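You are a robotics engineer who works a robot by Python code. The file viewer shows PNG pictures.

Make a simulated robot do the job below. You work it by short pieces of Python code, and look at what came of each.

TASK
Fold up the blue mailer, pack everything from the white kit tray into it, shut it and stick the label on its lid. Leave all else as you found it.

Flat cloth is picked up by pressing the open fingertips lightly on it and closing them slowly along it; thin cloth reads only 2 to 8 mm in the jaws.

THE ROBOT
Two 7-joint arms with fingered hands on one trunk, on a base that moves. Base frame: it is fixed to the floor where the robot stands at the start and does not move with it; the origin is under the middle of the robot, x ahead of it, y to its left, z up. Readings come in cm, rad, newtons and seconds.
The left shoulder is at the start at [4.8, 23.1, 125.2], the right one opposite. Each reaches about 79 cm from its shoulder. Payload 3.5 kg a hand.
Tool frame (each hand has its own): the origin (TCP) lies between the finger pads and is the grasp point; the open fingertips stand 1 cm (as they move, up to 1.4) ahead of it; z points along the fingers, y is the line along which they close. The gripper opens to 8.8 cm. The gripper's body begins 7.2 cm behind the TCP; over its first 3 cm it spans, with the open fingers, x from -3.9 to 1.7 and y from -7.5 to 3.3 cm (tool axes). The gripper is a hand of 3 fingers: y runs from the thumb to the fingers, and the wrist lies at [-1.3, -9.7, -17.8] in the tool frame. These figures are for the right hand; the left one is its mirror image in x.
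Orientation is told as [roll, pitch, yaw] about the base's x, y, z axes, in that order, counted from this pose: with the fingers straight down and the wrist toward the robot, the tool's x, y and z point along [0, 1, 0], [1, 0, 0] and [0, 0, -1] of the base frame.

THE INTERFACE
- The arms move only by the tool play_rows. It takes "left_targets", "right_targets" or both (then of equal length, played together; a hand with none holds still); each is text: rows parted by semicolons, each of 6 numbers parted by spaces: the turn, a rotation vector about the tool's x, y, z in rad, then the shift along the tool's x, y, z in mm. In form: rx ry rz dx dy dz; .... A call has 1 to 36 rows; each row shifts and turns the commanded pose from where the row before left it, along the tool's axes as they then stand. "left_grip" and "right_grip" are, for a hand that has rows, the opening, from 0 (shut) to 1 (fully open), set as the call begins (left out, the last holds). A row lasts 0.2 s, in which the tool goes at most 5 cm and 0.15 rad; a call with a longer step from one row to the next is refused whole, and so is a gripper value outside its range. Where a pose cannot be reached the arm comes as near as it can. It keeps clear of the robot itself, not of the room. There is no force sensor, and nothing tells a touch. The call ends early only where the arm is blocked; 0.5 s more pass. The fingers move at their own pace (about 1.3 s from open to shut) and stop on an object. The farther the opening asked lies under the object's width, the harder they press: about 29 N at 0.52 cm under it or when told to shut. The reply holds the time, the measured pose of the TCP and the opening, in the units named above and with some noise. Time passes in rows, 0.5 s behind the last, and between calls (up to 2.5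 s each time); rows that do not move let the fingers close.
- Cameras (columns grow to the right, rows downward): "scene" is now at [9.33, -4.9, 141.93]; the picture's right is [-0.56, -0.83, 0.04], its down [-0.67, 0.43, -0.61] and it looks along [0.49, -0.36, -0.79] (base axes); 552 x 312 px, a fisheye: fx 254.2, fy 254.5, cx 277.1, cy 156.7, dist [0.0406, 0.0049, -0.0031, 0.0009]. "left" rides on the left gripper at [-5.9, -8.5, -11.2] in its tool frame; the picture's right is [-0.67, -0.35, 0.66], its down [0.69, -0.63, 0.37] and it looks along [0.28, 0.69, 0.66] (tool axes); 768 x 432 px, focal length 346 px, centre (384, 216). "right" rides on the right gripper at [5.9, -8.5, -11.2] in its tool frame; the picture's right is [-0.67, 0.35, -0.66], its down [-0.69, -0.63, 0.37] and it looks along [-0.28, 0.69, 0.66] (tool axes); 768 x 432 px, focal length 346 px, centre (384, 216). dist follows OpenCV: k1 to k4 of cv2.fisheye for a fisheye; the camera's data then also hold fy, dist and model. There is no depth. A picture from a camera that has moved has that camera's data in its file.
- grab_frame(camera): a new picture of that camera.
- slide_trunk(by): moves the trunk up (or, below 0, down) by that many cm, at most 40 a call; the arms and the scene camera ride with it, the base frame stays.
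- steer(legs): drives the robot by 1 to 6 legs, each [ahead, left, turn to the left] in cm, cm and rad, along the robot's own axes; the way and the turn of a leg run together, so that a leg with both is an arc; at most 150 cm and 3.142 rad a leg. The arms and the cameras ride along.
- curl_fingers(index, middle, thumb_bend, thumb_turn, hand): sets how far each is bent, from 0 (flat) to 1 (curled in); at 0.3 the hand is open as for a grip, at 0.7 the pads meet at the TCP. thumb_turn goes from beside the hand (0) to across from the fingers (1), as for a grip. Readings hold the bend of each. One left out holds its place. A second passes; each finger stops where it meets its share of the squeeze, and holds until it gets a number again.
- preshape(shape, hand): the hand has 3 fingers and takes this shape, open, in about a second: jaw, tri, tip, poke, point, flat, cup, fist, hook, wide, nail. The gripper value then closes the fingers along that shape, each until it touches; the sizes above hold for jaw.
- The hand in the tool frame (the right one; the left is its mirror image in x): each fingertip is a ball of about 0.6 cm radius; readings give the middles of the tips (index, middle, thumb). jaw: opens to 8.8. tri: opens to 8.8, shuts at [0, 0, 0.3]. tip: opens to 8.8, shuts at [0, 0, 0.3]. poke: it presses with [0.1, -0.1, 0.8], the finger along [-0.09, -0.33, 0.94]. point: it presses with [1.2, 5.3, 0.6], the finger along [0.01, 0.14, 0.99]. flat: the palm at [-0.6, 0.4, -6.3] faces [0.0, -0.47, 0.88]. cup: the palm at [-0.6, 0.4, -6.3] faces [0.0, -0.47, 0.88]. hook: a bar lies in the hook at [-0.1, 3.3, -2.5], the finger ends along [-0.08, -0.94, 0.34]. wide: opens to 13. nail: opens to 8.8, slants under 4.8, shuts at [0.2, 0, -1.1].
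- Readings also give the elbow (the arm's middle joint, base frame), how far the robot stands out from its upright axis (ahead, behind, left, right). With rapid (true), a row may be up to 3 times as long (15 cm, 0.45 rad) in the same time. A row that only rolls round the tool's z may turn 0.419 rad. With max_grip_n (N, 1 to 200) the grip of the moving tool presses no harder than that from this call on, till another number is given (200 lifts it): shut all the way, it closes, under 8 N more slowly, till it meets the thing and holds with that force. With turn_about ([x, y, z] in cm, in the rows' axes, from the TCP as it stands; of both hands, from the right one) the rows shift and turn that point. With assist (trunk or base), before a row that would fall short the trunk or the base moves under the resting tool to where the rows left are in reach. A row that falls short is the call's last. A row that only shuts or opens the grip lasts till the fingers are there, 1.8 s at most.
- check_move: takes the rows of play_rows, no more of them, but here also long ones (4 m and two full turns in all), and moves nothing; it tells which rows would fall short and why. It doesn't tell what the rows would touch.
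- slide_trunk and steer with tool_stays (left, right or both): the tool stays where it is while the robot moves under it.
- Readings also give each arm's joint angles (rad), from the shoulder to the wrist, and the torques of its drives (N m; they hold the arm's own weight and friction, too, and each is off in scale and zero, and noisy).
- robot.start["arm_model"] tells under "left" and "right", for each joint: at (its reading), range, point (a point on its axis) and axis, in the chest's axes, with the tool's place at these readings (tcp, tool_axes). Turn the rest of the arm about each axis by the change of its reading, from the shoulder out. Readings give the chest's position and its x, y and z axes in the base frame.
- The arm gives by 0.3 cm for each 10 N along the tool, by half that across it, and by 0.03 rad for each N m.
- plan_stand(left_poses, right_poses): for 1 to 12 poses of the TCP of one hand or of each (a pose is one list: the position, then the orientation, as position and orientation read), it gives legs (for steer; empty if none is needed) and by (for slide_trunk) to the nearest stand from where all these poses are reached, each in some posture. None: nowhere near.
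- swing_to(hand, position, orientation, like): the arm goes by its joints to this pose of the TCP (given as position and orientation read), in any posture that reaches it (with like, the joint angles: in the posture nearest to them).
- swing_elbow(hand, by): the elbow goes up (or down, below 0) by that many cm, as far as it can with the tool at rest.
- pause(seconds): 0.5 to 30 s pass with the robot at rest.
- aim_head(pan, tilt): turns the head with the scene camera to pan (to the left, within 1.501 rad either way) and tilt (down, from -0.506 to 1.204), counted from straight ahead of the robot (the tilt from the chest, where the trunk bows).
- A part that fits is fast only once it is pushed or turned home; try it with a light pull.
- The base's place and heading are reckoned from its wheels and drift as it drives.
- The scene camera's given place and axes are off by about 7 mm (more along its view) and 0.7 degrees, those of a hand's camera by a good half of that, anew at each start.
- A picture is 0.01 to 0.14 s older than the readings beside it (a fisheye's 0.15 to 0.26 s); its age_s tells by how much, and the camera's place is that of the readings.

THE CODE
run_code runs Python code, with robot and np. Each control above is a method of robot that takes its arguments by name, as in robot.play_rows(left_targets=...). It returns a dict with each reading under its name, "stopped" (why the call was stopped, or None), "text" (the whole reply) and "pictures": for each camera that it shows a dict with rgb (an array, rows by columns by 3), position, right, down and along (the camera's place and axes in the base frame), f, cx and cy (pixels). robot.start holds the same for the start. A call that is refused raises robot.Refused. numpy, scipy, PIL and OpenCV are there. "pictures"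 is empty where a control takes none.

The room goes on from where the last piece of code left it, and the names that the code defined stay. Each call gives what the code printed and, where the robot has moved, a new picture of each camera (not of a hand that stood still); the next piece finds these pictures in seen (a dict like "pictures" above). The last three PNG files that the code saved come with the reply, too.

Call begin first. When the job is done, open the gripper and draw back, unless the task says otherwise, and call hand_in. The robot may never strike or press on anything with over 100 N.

Request:
begin()

```text
The code runs in /workdir/runs/start0.
time_s: 0.0
left_position: [47.06, -5.66, 113.21]
left_orientation: [0.001, 0.002, 0.0]
left_gripper_width: 8.77
left_shape: jaw
left_bend: [0.3, 0.3, 0.3, 0.97]
left_fingertips: [[-0.42, 4.92, 0.25], [0.99, 5.0, 0.29], [0.0, -5.02, 0.15]]
left_joint angles: [2.211, 0.529, -1.777, 1.716, -2.058, 1.339, -1.815]
left_joint torques: [11.15, 3.68, 4.63, -2.65, -0.24, -0.07, 0.07]
left_elbow: [30.41, 22.19, 141.47]
right_position: [28.8, -37.72, 99.72]
right_orientation: [0.0, 0.002, 0.0]
right_gripper_width: 8.73
right_shape: jaw
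right_bend: [0.3, 0.3, 0.3, 0.97]
right_fingertips: [[0.54, 4.95, 0.29], [-0.88, 5.0, 0.28], [0.02, -5.06, 0.11]]
right_joint angles: [-0.916, 1.485, 0.648, 2.513, 1.164, -1.021, 1.155]
right_joint torques: [0.52, 5.37, 4.22, 0.89, -0.23, 0.22, 0.08]
right_elbow: [-4.64, -53.66, 124.82]
trunk travel left (down, up): [-29.9, 15.5]
robot x, y, heading: [-0.01, 0.31, 0.0]
stands out: [53.5, 23.0, 29.8, 60.1]
chest position: [-0.83, -0.08, 122.32]
chest axes: [[0.9978, 0.0001, -0.0668], [0.0, 1.0, 0.0017], [0.0668, -0.0017, 0.9978]]
head pan, tilt: [-0.597, 0.864]
at 0 s; pictures: scene, right, left
```

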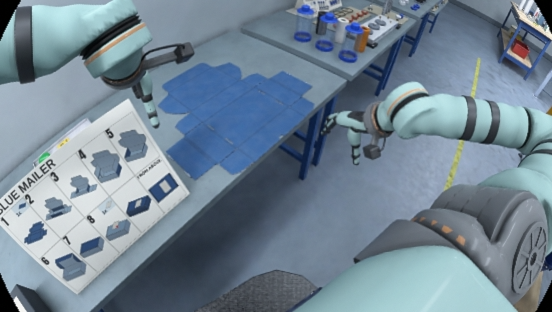

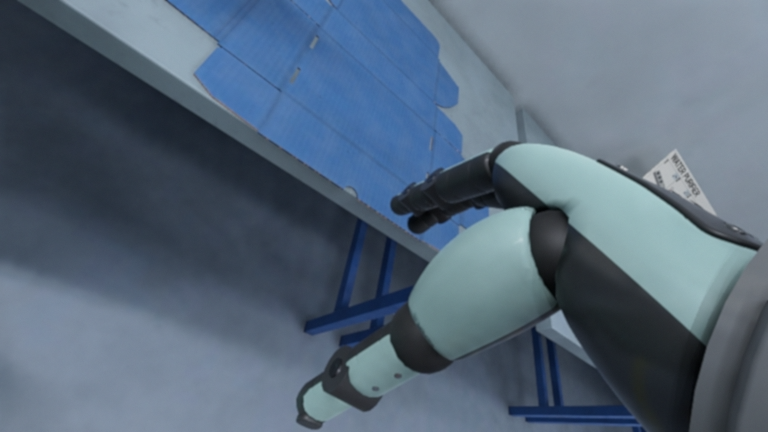

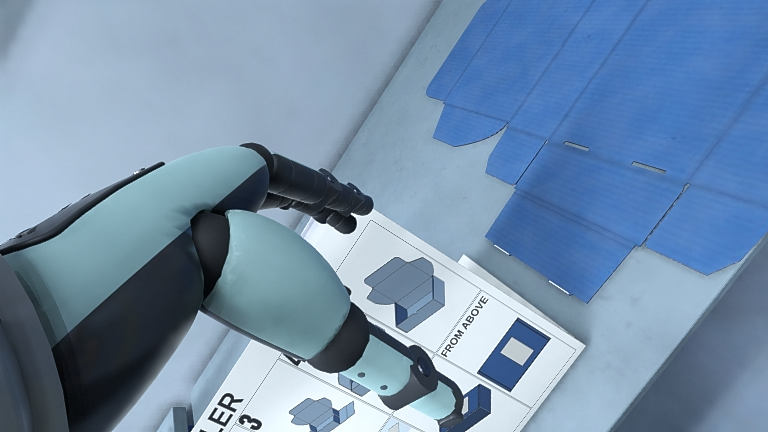

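```python
import json
print(robot.start.keys())
for k,v in robot.start.items():
    if k not in('pictures','text'): print(k, v)
for k,p in robot.start['pictures'].items():
    print(k,{a:b for a,b in p.items() if a!='rgb'})
```

```text
dict_keys(['stopped', 'text', 'time_s', 'left_position', 'left_orientation', 'left_gripper_width', 'left_shape', 'left_bend', 'left_fingertips', 'left_joint angles', 'left_joint torques', 'left_elbow', 'right_position', 'right_orientation', 'right_gripper_width', 'right_shape', 'right_bend', 'right_fingertips', 'right_joint angles', 'right_joint torques', 'right_elbow', 'trunk travel left (down, up)', 'robot x, y, heading', 'stands out', 'chest position', 'chest axes', 'head pan, tilt', 'pictures', 'arm_model'])
stopped None
time_s 0.0
left_position [47.06, -5.66, 113.21]
left_orientation [0.001, 0.002, 0.0]
left_gripper_width 8.77
left_shape jaw
left_bend [0.3, 0.3, 0.3, 0.97]
left_fingertips [[-0.42, 4.92, 0.25], [0.99, 5.0, 0.29], [0.0, -5.02, 0.15]]
left_joint angles [2.211, 0.529, -1.777, 1.716, -2.058, 1.339, -1.815]
left_joint torques [11.15, 3.68, 4.63, -2.65, -0.24, -0.07, 0.07]
left_elbow [30.41, 22.19, 141.47]
right_position [28.8, -37.72, 99.72]
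right_orientation [0.0, 0.002, 0.0]
right_gripper_width 8.73
right_shape jaw
right_bend [0.3, 0.3, 0.3, 0.97]
right_fingertips [[0.54, 4.95, 0.29], [-0.88, 5.0, 0.28], [0.02, -5.06, 0.11]]
right_joint angles [-0.916, 1.485, 0.648, 2.513, 1.164, -1.021, 1.155]
right_joint torques [0.52, 5.37, 4.22, 0.89, -0.23, 0.22, 0.08]
right_elbow [-4.64, -53.66, 124.82]
trunk travel left (down, up) [-29.9, 15.5]
robot x, y, heading [-0.01, 0.31, 0.0]
stands out [53.5, 23.0, 29.8, 60.1]
chest position [-0.83, -0.08, 122.32]
chest axes [[0.9978, 0.0001, -0.0668], [0.0, 1.0, 0.0017], [0.0668, -0.0017, 0.9978]]
head pan, tilt [-0.597, 0.864]
arm_model {'left': {'at': [2.21116, 0.52936, -1.7764, 1.71479, -2.05792, 1.33919, -1.81549], 'range': [[-1.15192, 2.96706], [-0.40143, 2.56563], [-2.56563, 2.56563], [0.03491, 2.51327], [-2.86234, 2.86234], [-2.86234, 2.86234], [-3.00197, 3.00197]], 'point': [[3.81, 17.51, 0.08], [5.4, 23.32, 3.11], [12.45, 23.73, 8.75], [29.76, 22.1, 21.02], [33.81, 13.63, 19.05], [37.42, -3.86, 11.37], [41.02, -3.87, 7.21]], 'axis': [[0.0003, -0.9558, -0.2939], [-0.5987, -0.2356, 0.7655], [-0.7799, -0.0462, -0.6242], [0.5489, 0.4288, -0.7176], [-0.1857, 0.8995, 0.3954], [0.3083, 0.212, 0.9274], [-0.6541, 0.0019, 0.7564]], 'slides': [False, False, False, False, False, False, False], 'tcp': [48.28, -5.17, -5.72], 'tool_axes': [[0.0001, 1.0, -0.0024], [0.9977, 0.0001, 0.0672], [0.0672, -0.0024, -0.9977]]}, 'right': {'at': [-0.917, 1.4851, 0.64804, 2.51258, 1.16379, -1.02032, 1.15488], 'range': [[-1.15192, 2.96706], [-0.40143, 2.56563], [-2.56563, 2.56563], [0.03491, 2.51327], [-2.86234, 2.86234], [-2.86234, 2.86234], [-3.00197, 3.00197]], 'point': [[3.81, -17.09, 0.14], [2.22, -23.6, 0.89], [-0.48, -32.2, 1.4], [-4.09, -53.16, 1.98], [4.78, -50.08, 0.04], [20.11, -38.58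, -3.26], [23.7, -38.6, -7.42]], 'axis': [[-0.0006, -0.9548, 0.2972], [-0.6093, 0.2359, 0.757], [-0.2988, -0.9526, 0.0564], [0.2178, -0.0105, 0.9759], [0.7883, 0.5914, -0.1696], [0.9265, -0.3489, 0.1408], [0.6539, -0.0022, -0.7566]], 'slides': [False, False, False, False, False, False, False], 'tcp': [30.96, -37.37, -20.36], 'tool_axes': [[-0.0005, 1.0, -0.0034], [0.9978, 0.0007, 0.0669], [0.0669, -0.0034, -0.9978]]}}
scene {'position': array([  9.33,  -4.9 , 141.93]), 'right': array([-0.5609, -0.8271,  0.0361]), 'down': array([-0.6707,  0.4283, -0.6056]), 'along': array([ 0.4855, -0.3639, -0.7949]), 'f': 254.2, 'cx': 277.1, 'cy': 156.7, 'fy': 254.5, 'dist': array([ 0.0406,  0.0049, -0.0031,  0.0009]), 'model': 'fisheye', 'age_s': 0.232}
right {'position': array([ 20.48, -31.81, 110.97]), 'right': array([ 0.3501, -0.6702,  0.6545]), 'down': array([-0.63  , -0.6856, -0.365 ]), 'along': array([ 0.6934, -0.2845, -0.6621]), 'f': 346.1, 'cx': 384.0, 'cy': 216.0, 'age_s': 0.115}
left {'position': array([ 38.61, -11.34, 124.48]), 'right': array([-0.3482, -0.6697, -0.656 ]), 'down': array([-0.6304,  0.6851, -0.3648]), 'along': array([ 0.6938,  0.2865, -0.6608]), 'f': 346.1, 'cx': 384.0, 'cy': 216.0, 'age_s': 0.118}
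at 0 s; pictures: none, as the robot has not moved
```

```python
import cv2, numpy as np
from PIL import Image
from scipy.spatial.transform import Rotation as Rot
np.set_printoptions(precision=3,suppress=True,linewidth=160)
def save(p,name,scale=1,crop=None):
    im=p['rgb'] if isinstance(p,dict) else p
    if crop is not None:
        x0,y0,x1,y1=crop; im=im[y0:y1,x0:x1]
    if scale!=1: im=cv2.resize(im,None,fx=scale,fy=scale,interpolation=cv2.INTER_CUBIC)
    Image.fromarray(im).save(name)
def grab(c):
    r=robot.grab_frame(camera=c); return r['pictures'][c]
def ray(p,u,v):
    if p.get('model')=='fisheye':
        K=np.array([[p['f'],0,p['cx']],[0,p['fy'],p['cy']],[0,0,1.]])
        xy=cv2.fisheye.undistortPoints(np.array([[[u,v]]],float),K,np.array(p['dist'],float))[0,0]
    else: xy=np.array([(u-p['cx'])/p['f'],(v-p['cy'])/p['f']])
    d=xy[0]*np.array(p['right'])+xy[1]*np.array(p['down'])+np.array(p['along'])
    return d/np.linalg.norm(d)
def onz(p,u,v,z):
    d=ray(p,u,v); o=np.array(p['position']); return o+d*(z-o[2])/d[2]
def proj(p,P):
    P=np.atleast_2d(np.array(P,float))-np.array(p['position'])
    c=np.stack([P@np.array(p['right']),P@np.array(p['down']),P@np.array(p['along'])],1)
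    if p.get('model')=='fisheye':
        r=np.hypot(c[:,0],c[:,1]); th=np.arctan2(r,c[:,2]); k=p['dist']
        td=th*(1+k[0]*th**2+k[1]*th**4+k[2]*th**6+k[3]*th**8)
        s=td/np.maximum(r,1e-9)
        return np.stack([p['cx']+p['f']*c[:,0]*s,p['cy']+p['fy']*c[:,1]*s],1)
    return np.stack([p['cx']+p['f']*c[:,0]/c[:,2],p['cy']+p['f']*c[:,1]/c[:,2]],1)
def tri(obs):
    A=np.zeros((3,3));b=np.zeros(3)
    for p,u,v in obs:
        d=ray(p,u,v);M=np.eye(3)-np.outer(d,d);A+=M;b+=M@np.array(p['position'])
    X=np.linalg.solve(A,b)
    return X,[float(np.linalg.norm(np.cross(X-np.array(p['position']),ray(p,u,v)))) for p,u,v in obs]
S0=robot.start['pictures']
save(S0['scene'],'a.png',2)
r=robot.aim_head(pan=0.35,tilt=0.8)
print(r['text'])
sA=grab('scene'); save(sA,'b.png',2)
r=robot.aim_head(pan=0.9,tilt=0.65)
sB=grab('scene'); save(sB,'c.png',2)
```

```text
time_s: 1.6
left_position: [47.09, -5.66, 113.21]
left_orientation: [0.001, 0.002, 0.0]
left_gripper_width: 8.77
left_shape: jaw
left_bend: [0.3, 0.3, 0.3, 0.97]
left_fingertips: [[-0.42, 4.92, 0.25], [0.99, 5.0, 0.29], [0.0, -5.02, 0.15]]
left_joint angles: [2.211, 0.529, -1.777, 1.712, -2.056, 1.339, -1.819]
left_joint torques: [11.34, 4.26, 4.78, -2.19, -0.32, -0.13, 0.02]
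left_elbow: [30.32, 21.72, 141.27]
right_position: [28.83, -37.77, 99.75]
right_orientation: [0.001, 0.002, 0.0]
right_gripper_width: 8.73
right_shape: jaw
right_bend: [0.3, 0.3, 0.3, 0.97]
right_fingertips: [[0.54, 4.95, 0.29], [-0.88, 5.0, 0.28], [0.02, -5.06, 0.11]]
right_joint angles: [-0.918, 1.485, 0.651, 2.51, 1.169, -1.019, 1.15]
right_joint torques: [0.65, 5.51, 4.19, 0.9, -0.22, 0.24, 0.09]
right_elbow: [-4.64, -53.66, 124.82]
trunk travel left (down, up): [-29.9, 15.5]
robot x, y, heading: [-0.01, 0.31, 0.0]
stands out: [53.6, 23.0, 29.8, 60.1]
chest position: [-0.83, -0.08, 122.32]
chest axes: [[0.9978, 0.0001, -0.0668], [0.0, 1.0, 0.0017], [0.0668, -0.0017, 0.9978]]
head pan, tilt: [0.349, 0.801]
at 3 s; pictures: scene, a.png, b.png, c.png
```

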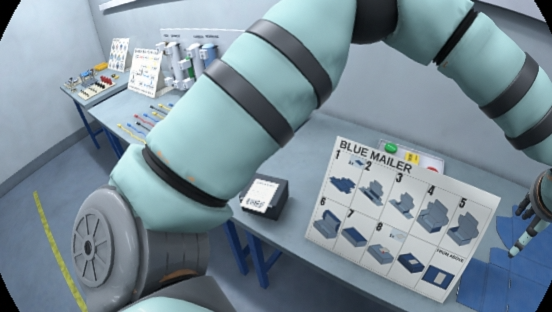

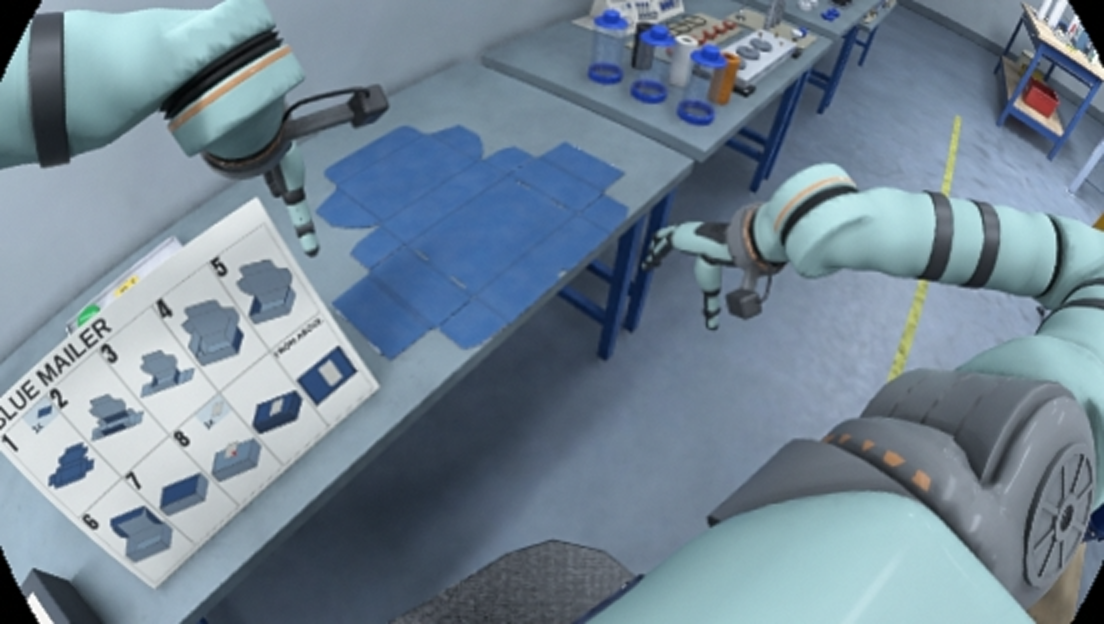

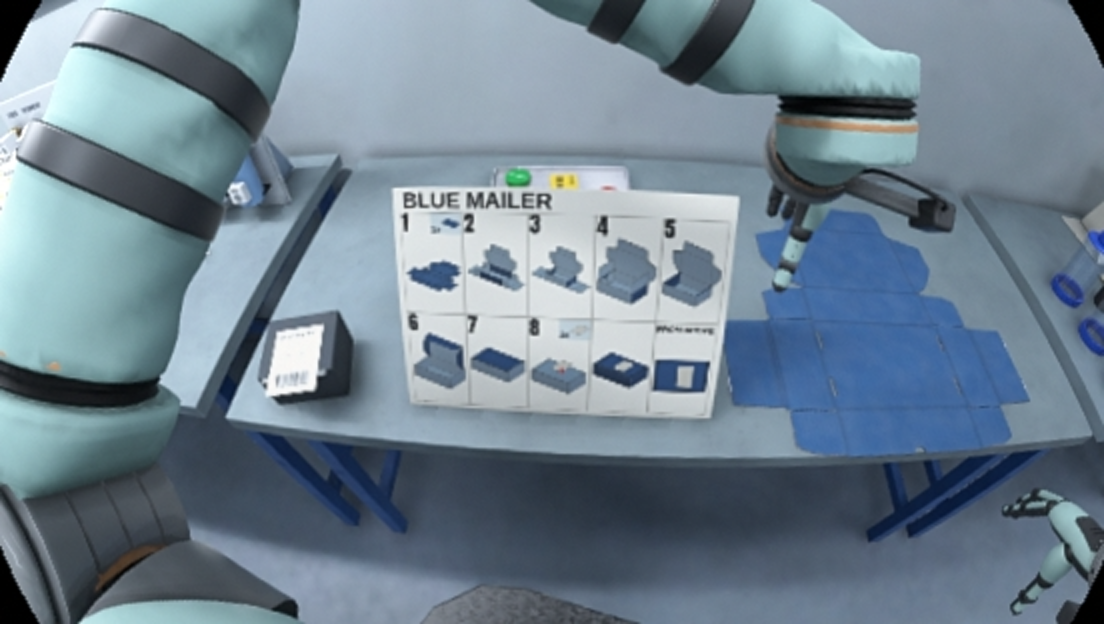

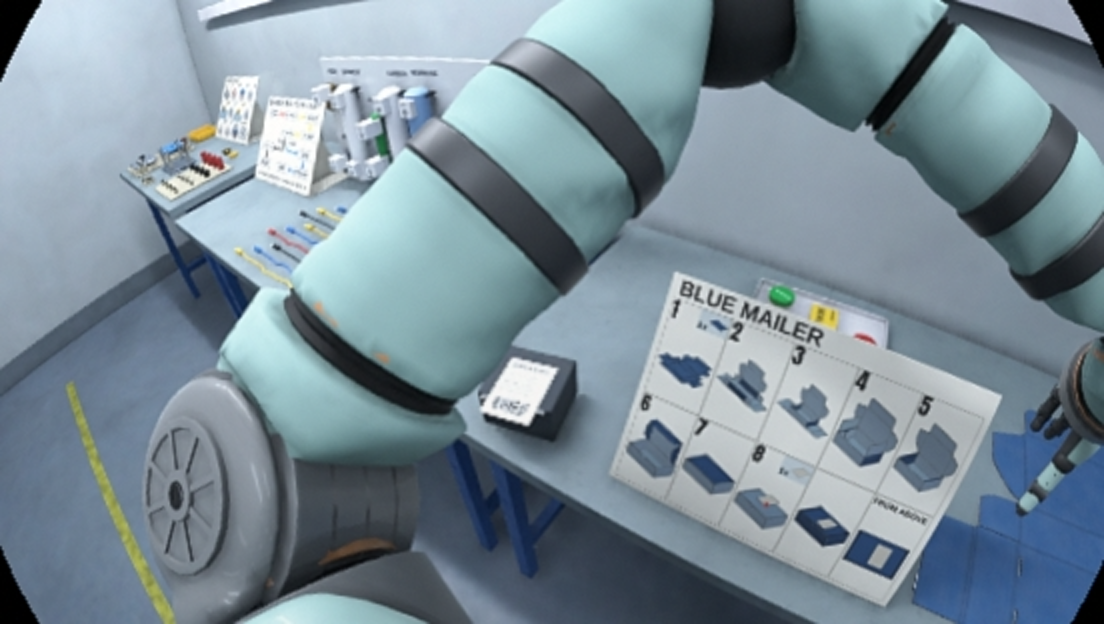

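```python
save(S0['left'],'a.png',2,(380,0,768,432))
save(S0['right'],'b.png',2,(100,0,560,300))
save(sA,'c.png',4,(190,70,552,250))
```

```text
at 3 s; pictures: a.png, b.png, c.png
```

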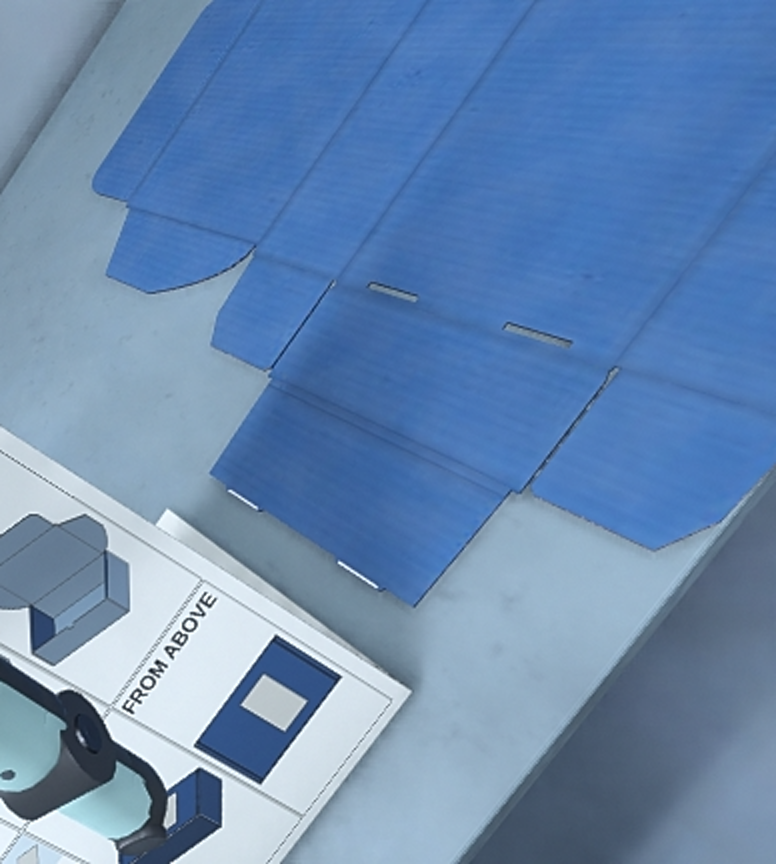

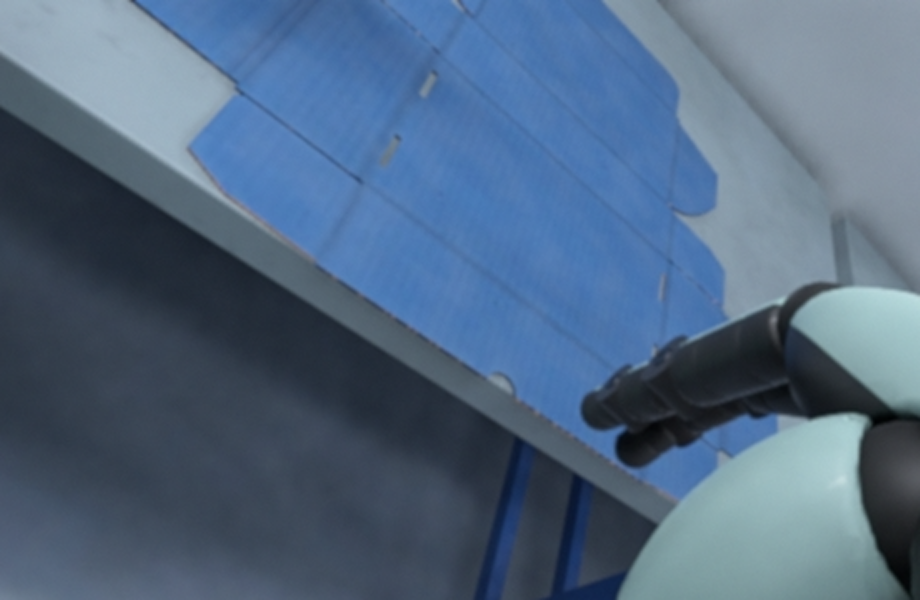

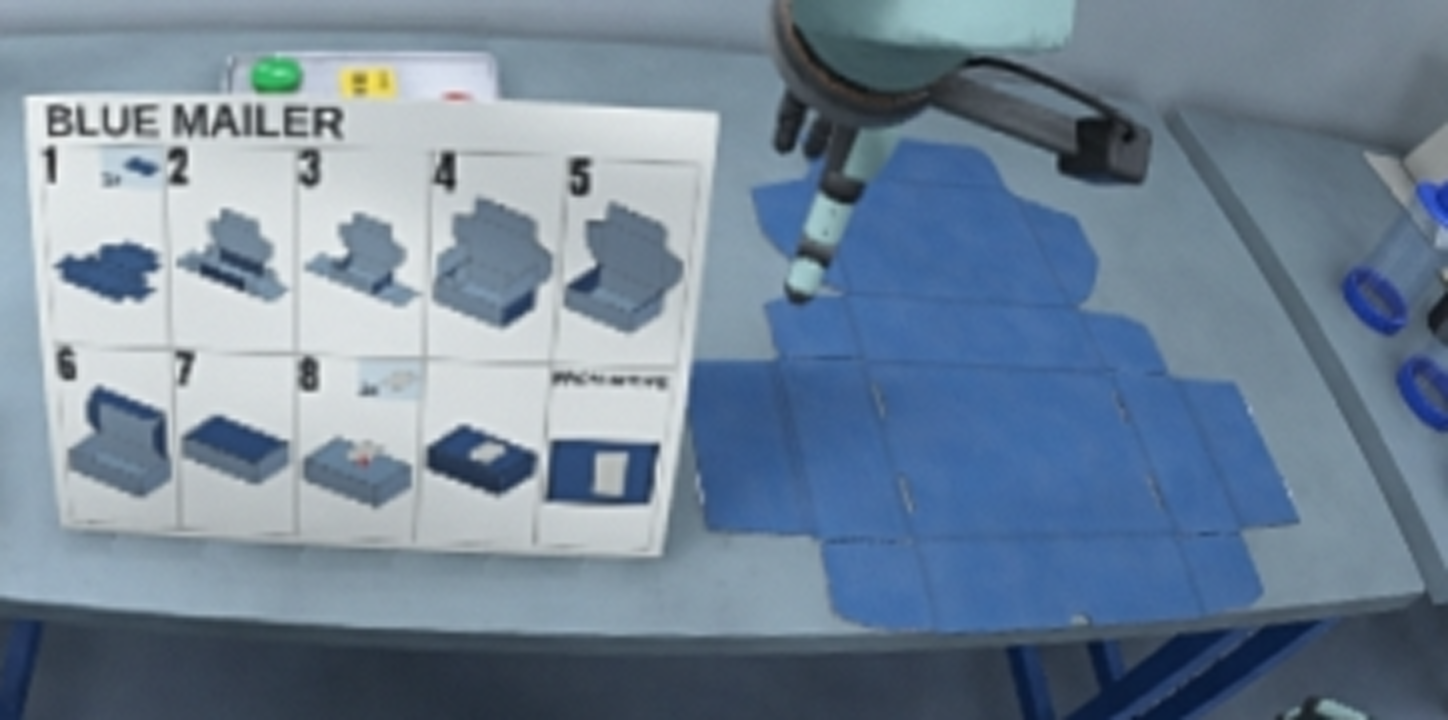

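```python
L0=S0['left'];R0p=S0['right']
print(tri([(L0,649,167.5),(R0p,295,75),(sA,190+907/4,70+492/4)]))
print(tri([(L0,649,167.5),(R0p,295,75)]))
print(tri([(L0,576.5,146),(R0p,314,42.5)]))
print(tri([(L0,380+654/2,549/2),(R0p,100+190/2,148/2)]))
```

```text
(array([ 59.778, -24.022,  79.888]), [0.5324094873155132, 0.16346779675054432, 0.6494759777951642])
(array([ 59.174, -24.227,  80.237]), [0.07387023580201825, 0.07387023580200829])
(array([ 68.02 , -21.896,  79.945]), [0.05826985460874159, 0.058269854608737875])
(array([ 47.419, -18.842,  80.056]), [0.11604547633575202, 0.11604547633575579])
at 3 s; pictures: none, as the robot has not moved
```

```python
def A2(u,v,z=80): return onz(sA,u/2,v/2,z)
for n,(u,v) in dict(tabFL=(228,420),tabFR=(1090,437),tabBL=(352,160),tabBR=(965,195),sheetBL=(411,403),sheetBR=(712,418),trayBL=(493,170),trayBR=(627,168),disp1=(275,403),disp2=(348,395)).items():
    print(n,A2(u,v))
def A4(u,v,z=80): return onz(sA,190+u/4,70+v/4,z)
for n,(u,v) in dict(baseFL=(915,540),baseFR=(1180,535),baseBL=(862,358),baseBR=(1108,372),lidFL=(845,295),lidFR=(1080,306),lidB=(1000,185),tuck=(980,150),R1=(1298,520),R2=(1236,382),L1=(708,528),L2=(692,362),front=(1080,625)).items():
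    print(n,A4(u,v))
print(tri([(sA,739/2,196/2),(S0['scene'],257/2,197/2),(sB,1001/2,396/2)]))
print(tri([(sA,712/2,418/2),(L0,380+410/2,691/2)]))
```

```text
tabFL [22.934 63.572 80.   ]
tabFR [ 63.837 -80.351  80.   ]
tabBL [90.909 86.412 80.   ]
tabBR [133.288 -65.861  80.   ]
sheetBL [37.445 36.244 80.   ]
sheetBR [49.197 -5.371 80.   ]
trayBL [95.215 49.467 80.   ]
trayBR [105.16   21.491  80.   ]
disp1 [28.977 57.361 80.   ]
disp2 [35.001 46.347 80.   ]
baseFL [ 56.034 -24.382  80.   ]
baseFR [ 63.159 -49.983  80.   ]
baseBL [ 73.122 -19.443  80.   ]
baseBR [ 79.846 -44.833  80.   ]
lidFL [ 80.309 -17.752  80.   ]
lidFR [ 87.905 -42.976  80.   ]
lidB [104.024 -35.908  80.   ]
tuck [109.672 -34.166  80.   ]
R1 [ 68.427 -64.971  80.   ]
R2 [ 83.833 -61.14   80.   ]
L1 [52.447 -8.158 80.   ]
L2 [67.747 -4.778 80.   ]
front [ 52.16  -38.806  80.   ]
(array([ 62.567,  -1.047, 107.484]), [0.1921818881562349, 0.22259796059751913, 0.2916557176737866])
(array([48.149, -5.442, 81.358]), [0.3127370889430287, 0.3127370889430189])
at 3 s; pictures: none, as the robot has not moved
```

```python
RREF=np.array([[0,1,0],[1,0,0],[0,0,-1.]])
def rpy2R(o): return Rot.from_euler('xyz',o).as_matrix()@RREF
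def R2rpy(R): return Rot.from_matrix(R@RREF.T).as_euler('xyz')
def Rx(a): return Rot.from_rotvec([a,0,0]).as_matrix()
def Ry(a): return Rot.from_rotvec([0,a,0]).as_matrix()
def Rz(a): return Rot.from_rotvec([0,0,a]).as_matrix()
last=dict(robot.start); cmd={}
def meas(h,r=None):
    r=r or last
    return np.array(r[h+'_position'],float),rpy2R(r[h+'_orientation'])
def sync(h=None):
    for k in ([h] if h else ['left','right']): cmd[k]=meas(k)
def upd(r):
    for k,v in r.items():
        if k!='pictures': last[k]=v
    return r
upd(r); sync()
def interp(a,b,n):
    rv=Rot.from_matrix(a[1].T@b[1]).as_rotvec()
    return [(a[0]+(b[0]-a[0])*(i/n),a[1]@Rot.from_rotvec(rv*i/n).as_matrix()) for i in range(1,n+1)]
def nsteps(a,b,v,w):
    return max(1,int(np.ceil(max(np.linalg.norm(b[0]-a[0])/v,Rot.from_matrix(a[1].T@b[1]).magnitude()/w)-1e-9)))
def rows_of(start,poses):
    out=[];p,R=start
    for q,Q in poses:
        rv=Rot.from_matrix(R.T@Q).as_rotvec(); d=R.T@(np.array(q)-p)*10
        out.append(' '.join('%.5f'%x for x in rv)+' '+' '.join('%.3f'%x for x in d)); p,R=np.array(q),Q
    return '; '.join(out)
def densify(start,ways,v=3.0,w=0.12):
    out=[];a=start
    for b in ways:
        b=(np.array(b[0],float),b[1]); out+=interp(a,b,nsteps(a,b,v,w)); a=b
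    return out
def play(L=None,R=None,lg=None,rg=None,**kw):
    n=max(len(L or []),len(R or []))
    if L: L=L+[L[-1]]*(n-len(L))
    if R: R=R+[R[-1]]*(n-len(R))
    for i in range(0,n,36):
        a=dict(kw)
        if L:
            a['left_targets']=rows_of(cmd['left'],L[i:i+36])
            if lg is not None and i==0: a['left_grip']=lg
        if R:
            a['right_targets']=rows_of(cmd['right'],R[i:i+36])
            if rg is not None and i==0: a['right_grip']=rg
        r=upd(robot.play_rows(**a))
        if L: cmd['left']=L[i:i+36][-1]
        if R: cmd['right']=R[i:i+36][-1]
        if r['stopped']:
            print('STOPPED',r['stopped']); print(r['text'][:600])
            if L: sync('left')
            if R: sync('right')
            return r
    return r
def go(h,ways,g=None,v=3.0,w=0.12,**kw):
    if isinstance(ways,tuple): ways=[ways]
    P=densify(cmd[h],ways,v,w)
    return play(L=P,lg=g,**kw) if h=='left' else play(R=P,rg=g,**kw)
def check(h,ways,start=None):
    if isinstance(ways,tuple): ways=[ways]
    r=robot.check_move(**{h+'_targets':rows_of(cmd[h],[(np.array(a,float),b) for a,b in ways])}); return r['text']
def st(h):
    p,R=meas(h); print(h,'pos',p,'rpy',np.array(last[h+'_orientation']),'err',p-cmd[h][0],'ang',round(Rot.from_matrix(cmd[h][1].T@R).magnitude(),3),'w',last[h+'_gripper_width'],'q',last[h+'_joint angles'],'elb',last[h+'_elbow'])
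print(check('left',([27,12,110],rpy2R([0,0,0]))))
```

```text
left hand would fall short: row 1 (row 1: joint 4 at its end (1 is at the shoulder); short by 7.4 cm and 0.0 rad; the last pose is in reach with the trunk moved by -15.0 cm; with assist the robot looks for a place from which the rows are in reach)
left fingertips at the last pose, as now bent (base frame): [[31.8, 11.7, 109.9], [31.9, 13.1, 109.8], [21.9, 12.2, 110.0]]
at 3 s; pictures: scene
```

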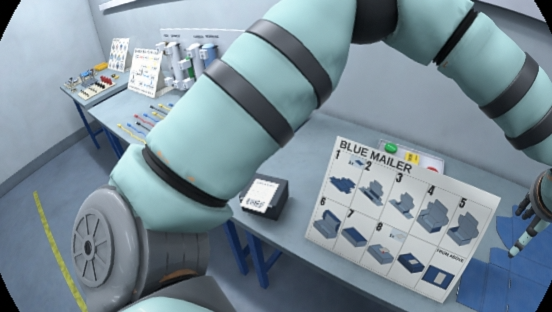

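```python
ways=[([38,0,110],rpy2R([0,0,0.1])),([36,18,101],rpy2R([0,0,0.25]))]
print(check('left',ways))
```

```text
left hand would fall short: row 2 (row 2: joint 3, 4 at its end (1 is at the shoulder); short by 0.8 cm and 0.0 rad; the last pose is in reach with the trunk moved by -5.0 cm; with assist the robot looks for a place from which the rows are in reach)
left fingertips at the last pose, as now bent (base frame): [[40.8, 18.9, 101.0], [40.6, 20.3, 100.9], [31.1, 17.0, 101.0]]
at 3 s; pictures: scene
```

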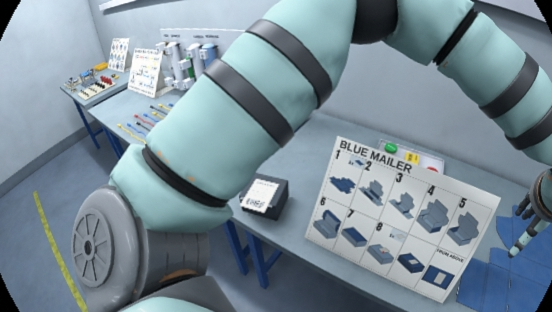

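```python
ways=[([39,0,110],rpy2R([0,0,0.1])),([37.5,16,101],rpy2R([0,0,0.25]))]
r=go('left',ways); st('left')
pL=grab('left'); save(pL,'a.png',2)
```

```text
left pos [ 37.56  16.14 101.05] rpy [-0.003 -0.004  0.251] err [0.06 0.14 0.05] ang 0.005 w 8.77 q [2.079, 0.969, -2.168, 2.47, -2.684, 1.422, -1.192] elb [28.58, 36.15, 138.58]
at 6 s; pictures: scene, left, a.png
```

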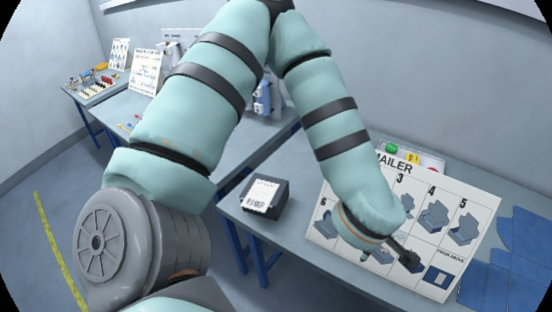

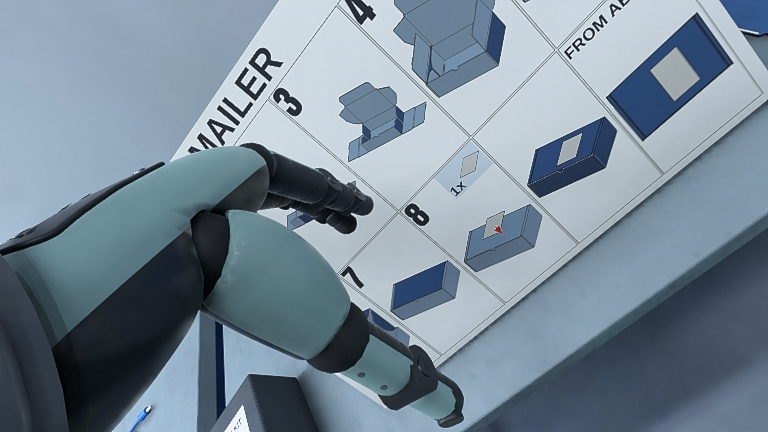

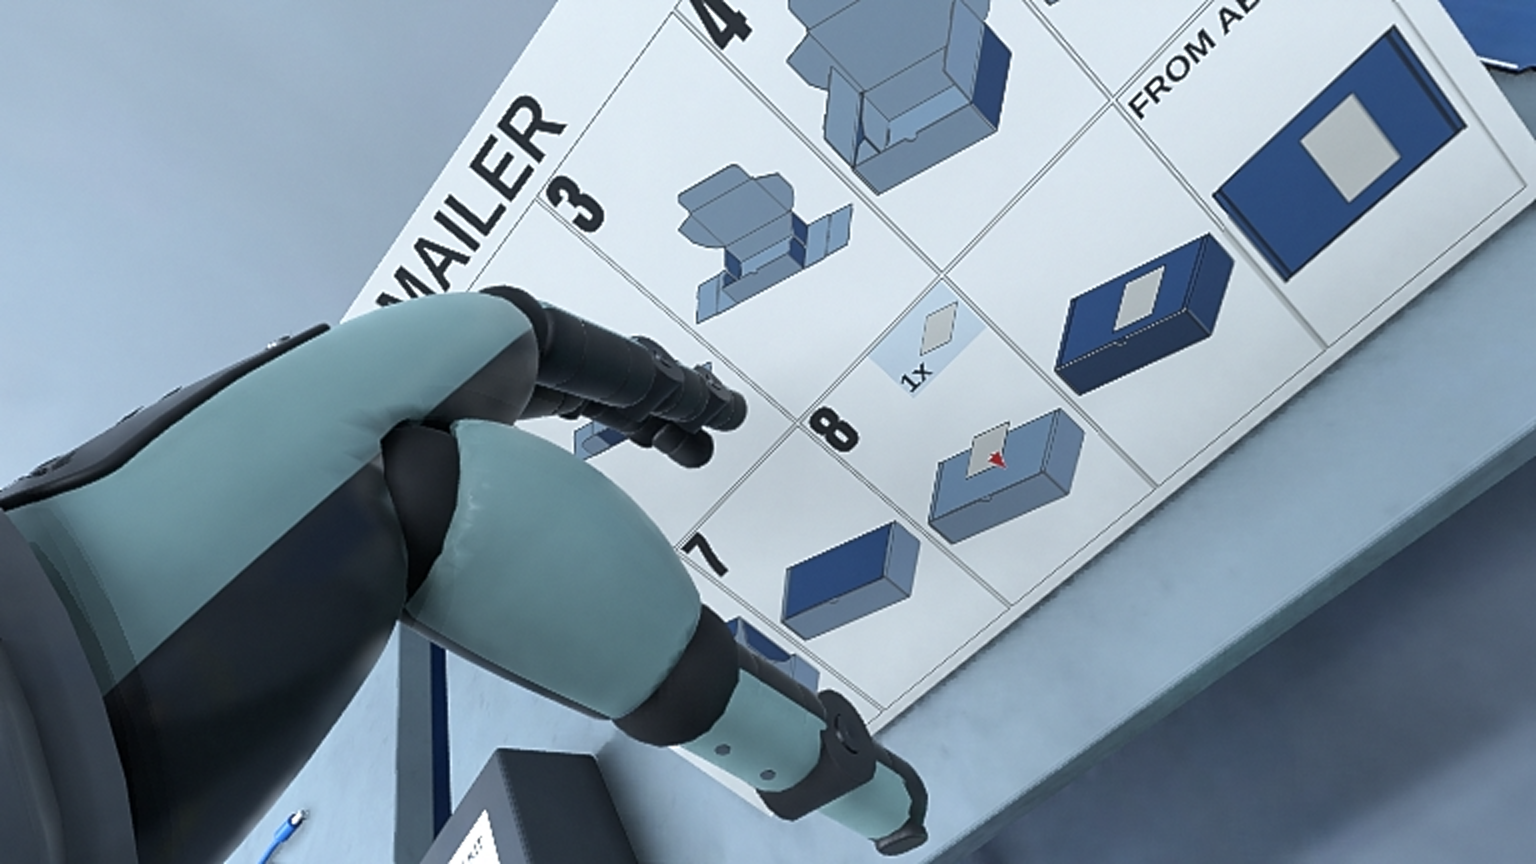

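```python
def rect(p,O,U,V,w,h,s):
    # image: column -> U, row -> V ; s px per cm
    uu,vv=np.meshgrid((np.arange(int(w*s))+.5)/s,(np.arange(int(h*s))+.5)/s)
    P=np.array(O)+uu[...,None]*np.array(U)+vv[...,None]*np.array(V)
    P=P.reshape(-1,3)
    q=proj(p,P)
    if p.get('model')!='fisheye':
        q[((P-p['position'])@p['along'])<=0]=-10
    q=q.reshape(uu.shape+(2,)).astype(np.float32)
    return cv2.remap(p['rgb'],q[...,0],q[...,1],cv2.INTER_CUBIC)
TH=0.275
eX=np.array([np.cos(TH),np.sin(TH),0]);eY=np.array([-np.sin(TH),np.cos(TH),0]);eZ=np.array([0,0,1.])
BR=np.array([48.15,-5.44,81.36]);TR=np.array([62.57,-1.05,107.48]);Vd=(BR-TR)/np.linalg.norm(BR-TR)
def sheet(p,s=34): return rect(p,TR+eY*44,-eY,Vd,45,31,s)
save(sheet(pL),'a.png')
r=go('left',([40,29,105],rpy2R([0,0,0.3]))); st('left')
pL2=grab('left'); save(sheet(pL2),'b.png')
r=go('left',([43,12,110],rpy2R([0,0,0.2]))); st('left')
pL3=grab('left'); save(sheet(pL3),'c.png')
```

```text
left pos [ 39.85  29.26 105.18] rpy [-0.003 -0.001  0.301] err [-0.15  0.26  0.18] ang 0.003 w 8.77 q [2.087, 1.574, -2.201, 2.435, -2.588, 1.271, -1.735] elb [15.99, 49.13, 136.63]
left pos [ 42.96  12.29 110.  ] rpy [-0.003  0.001  0.197] err [-0.04  0.29  0.  ] ang 0.004 w 8.77 q [2.152, 1.023, -1.901, 2.248, -2.316, 1.424, -1.611] elb [26.64, 36.28, 141.03]
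at 10 s; pictures: scene, left, a.png, b.png, c.png
```

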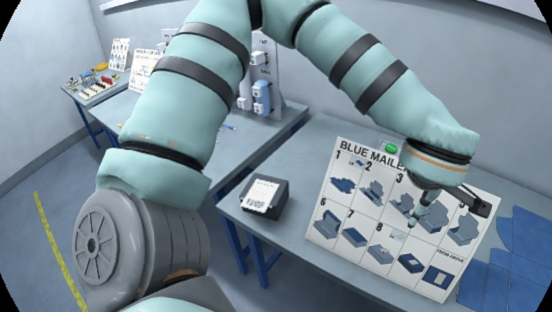

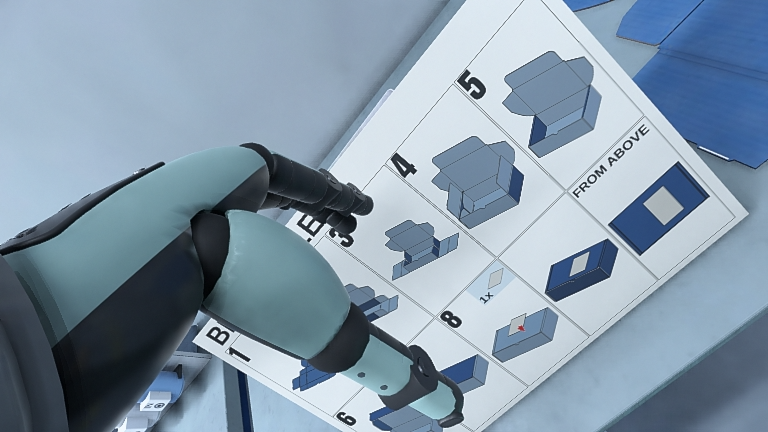

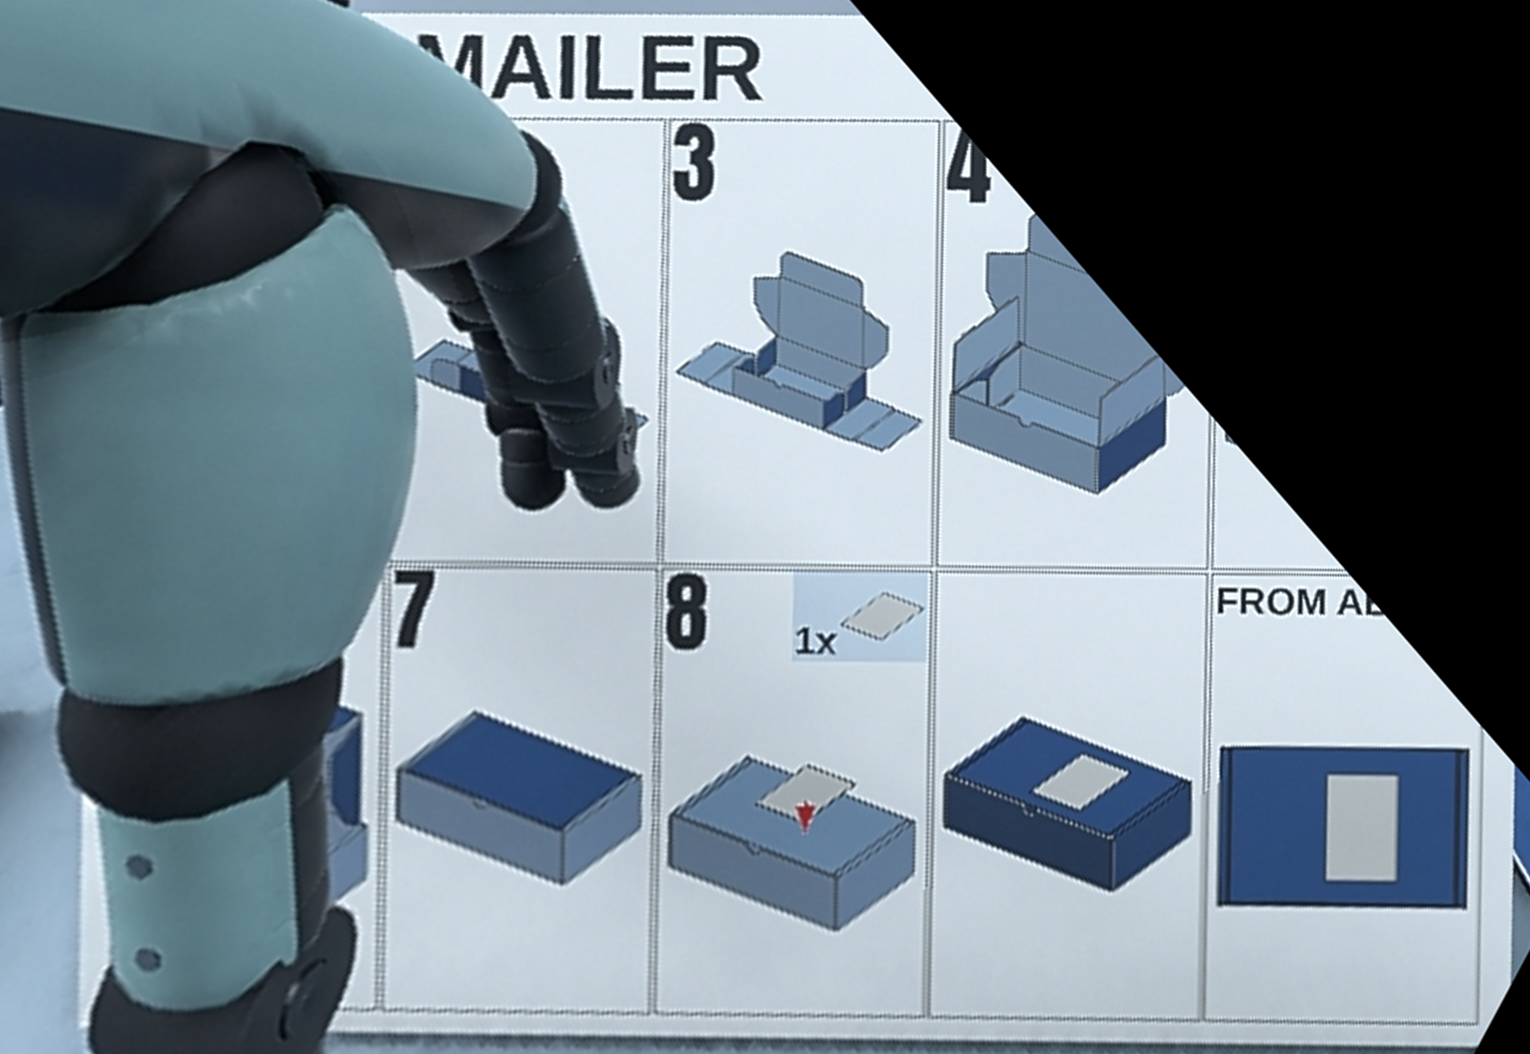

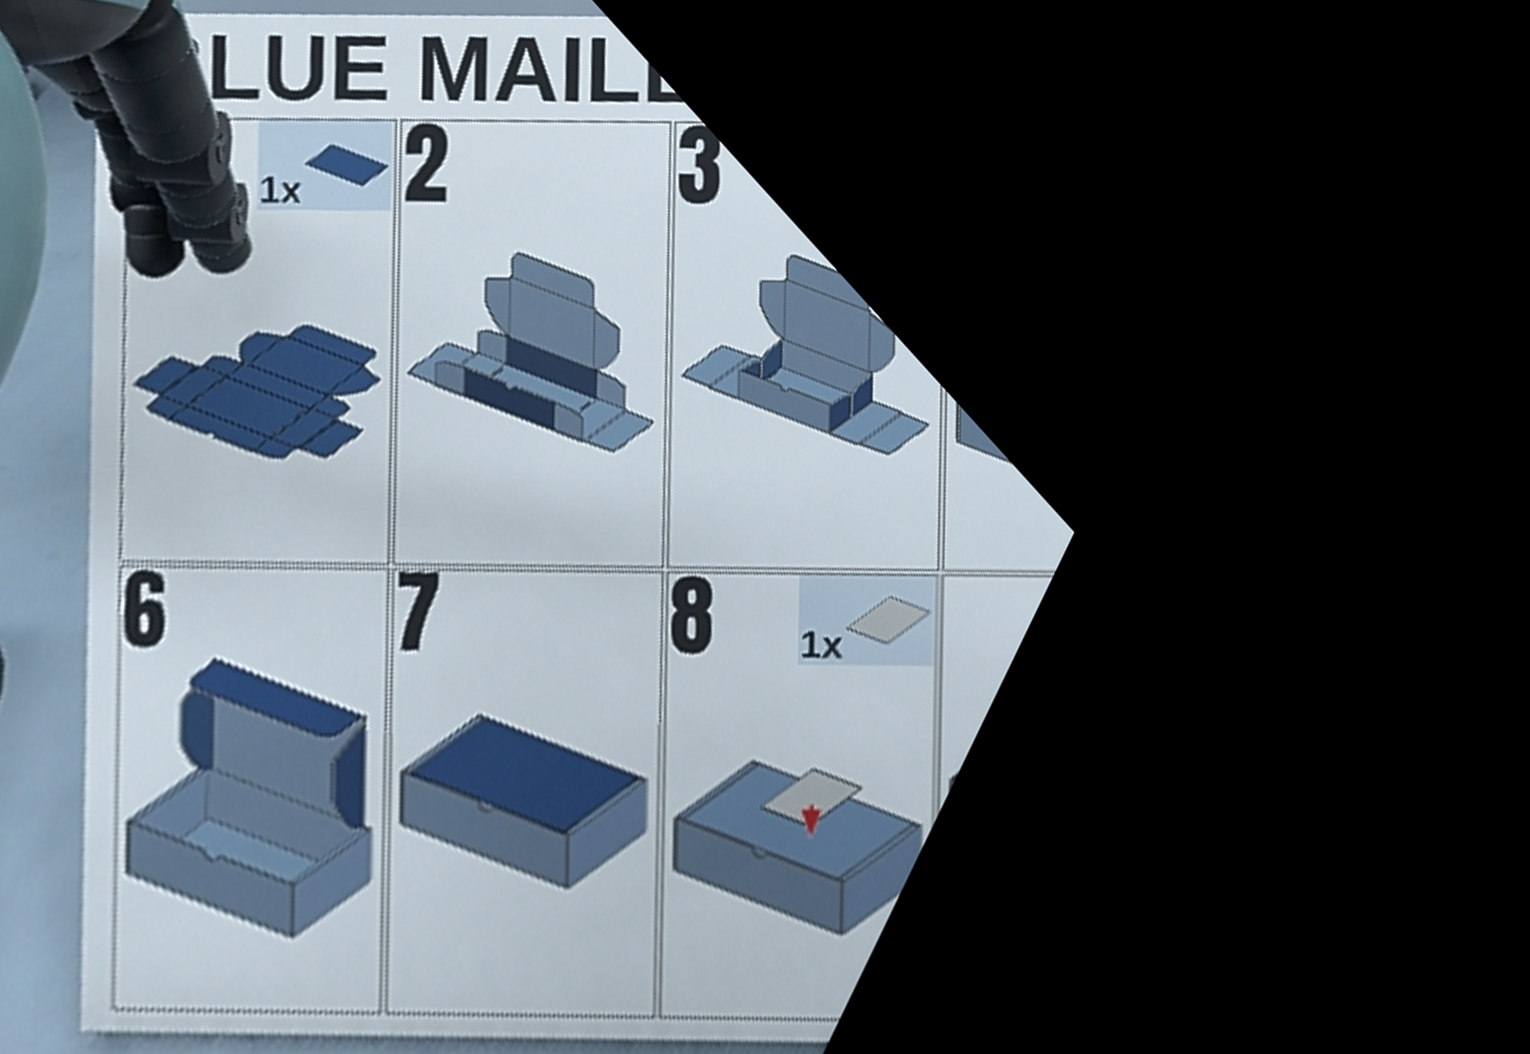

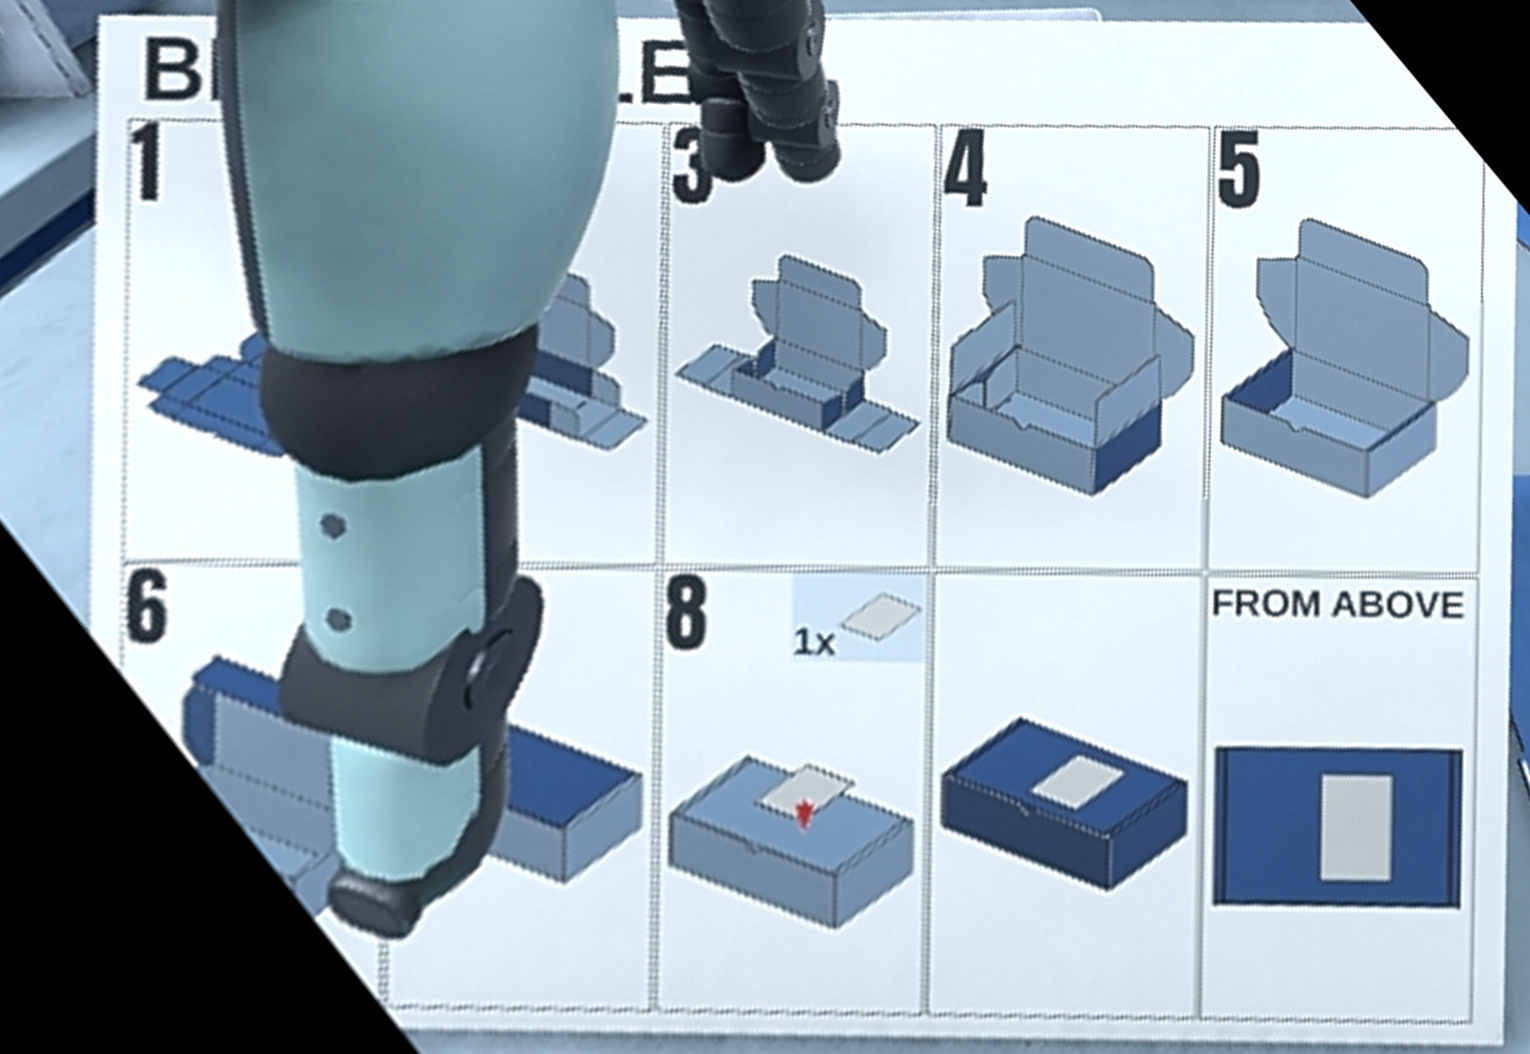

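```python
ways=[([40,25,110],rpy2R([0,0,0.3])),([28,52,104],rpy2R([0,0,0.5]))]
print(check('left',ways))
ways2=[([40,25,118],rpy2R([0,0,0.3])),([66,32,120],rpy2R([0,0,0.3]))]
print(check('left',ways2))
```

```text
every row is in reach
left fingertips at the last pose, as now bent (base frame): [[32.5, 54.1, 103.8], [31.9, 55.4, 103.7], [23.5, 49.8, 103.9]]
every row is in reach
left fingertips at the last pose, as now bent (base frame): [[70.7, 33.2, 119.9], [70.4, 34.5, 119.8], [61.1, 30.7, 120.0]]
at 10 s; pictures: scene
```

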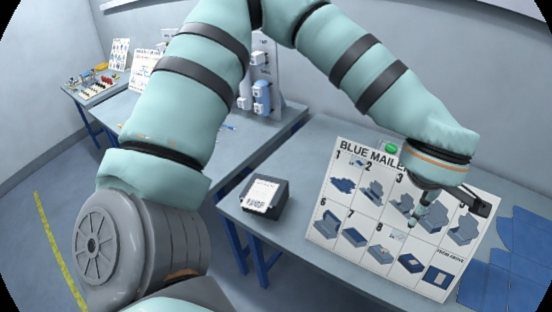

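```python
r=go('left',ways); st('left')
pD1=grab('left'); save(pD1,'a.png',2)
r=go('left',[([32,45,120],rpy2R([0,0,0.4])),([68,36,120],rpy2R([0,0,0.4]))]); st('left')
pT1=grab('left'); save(pT1,'b.png',2)
```

```text
left pos [ 27.9   52.42 104.04] rpy [-0.002 -0.004  0.497] err [-0.1   0.42  0.04] ang 0.005 w 8.77 q [1.765, 2.468, -2.035, 2.302, -2.321, 0.962, -2.515] elb [-8.81, 49.39, 129.3]
left pos [ 67.77  36.42 120.11] rpy [0.002 0.002 0.398] err [-0.23  0.42  0.11] ang 0.003 w 8.8 q [1.761, 0.981, -1.428, 0.843, -2.154, 1.449, -2.885] elb [30.26, 37.63, 132.61]
at 18 s; pictures: scene, left, a.png, b.png
```

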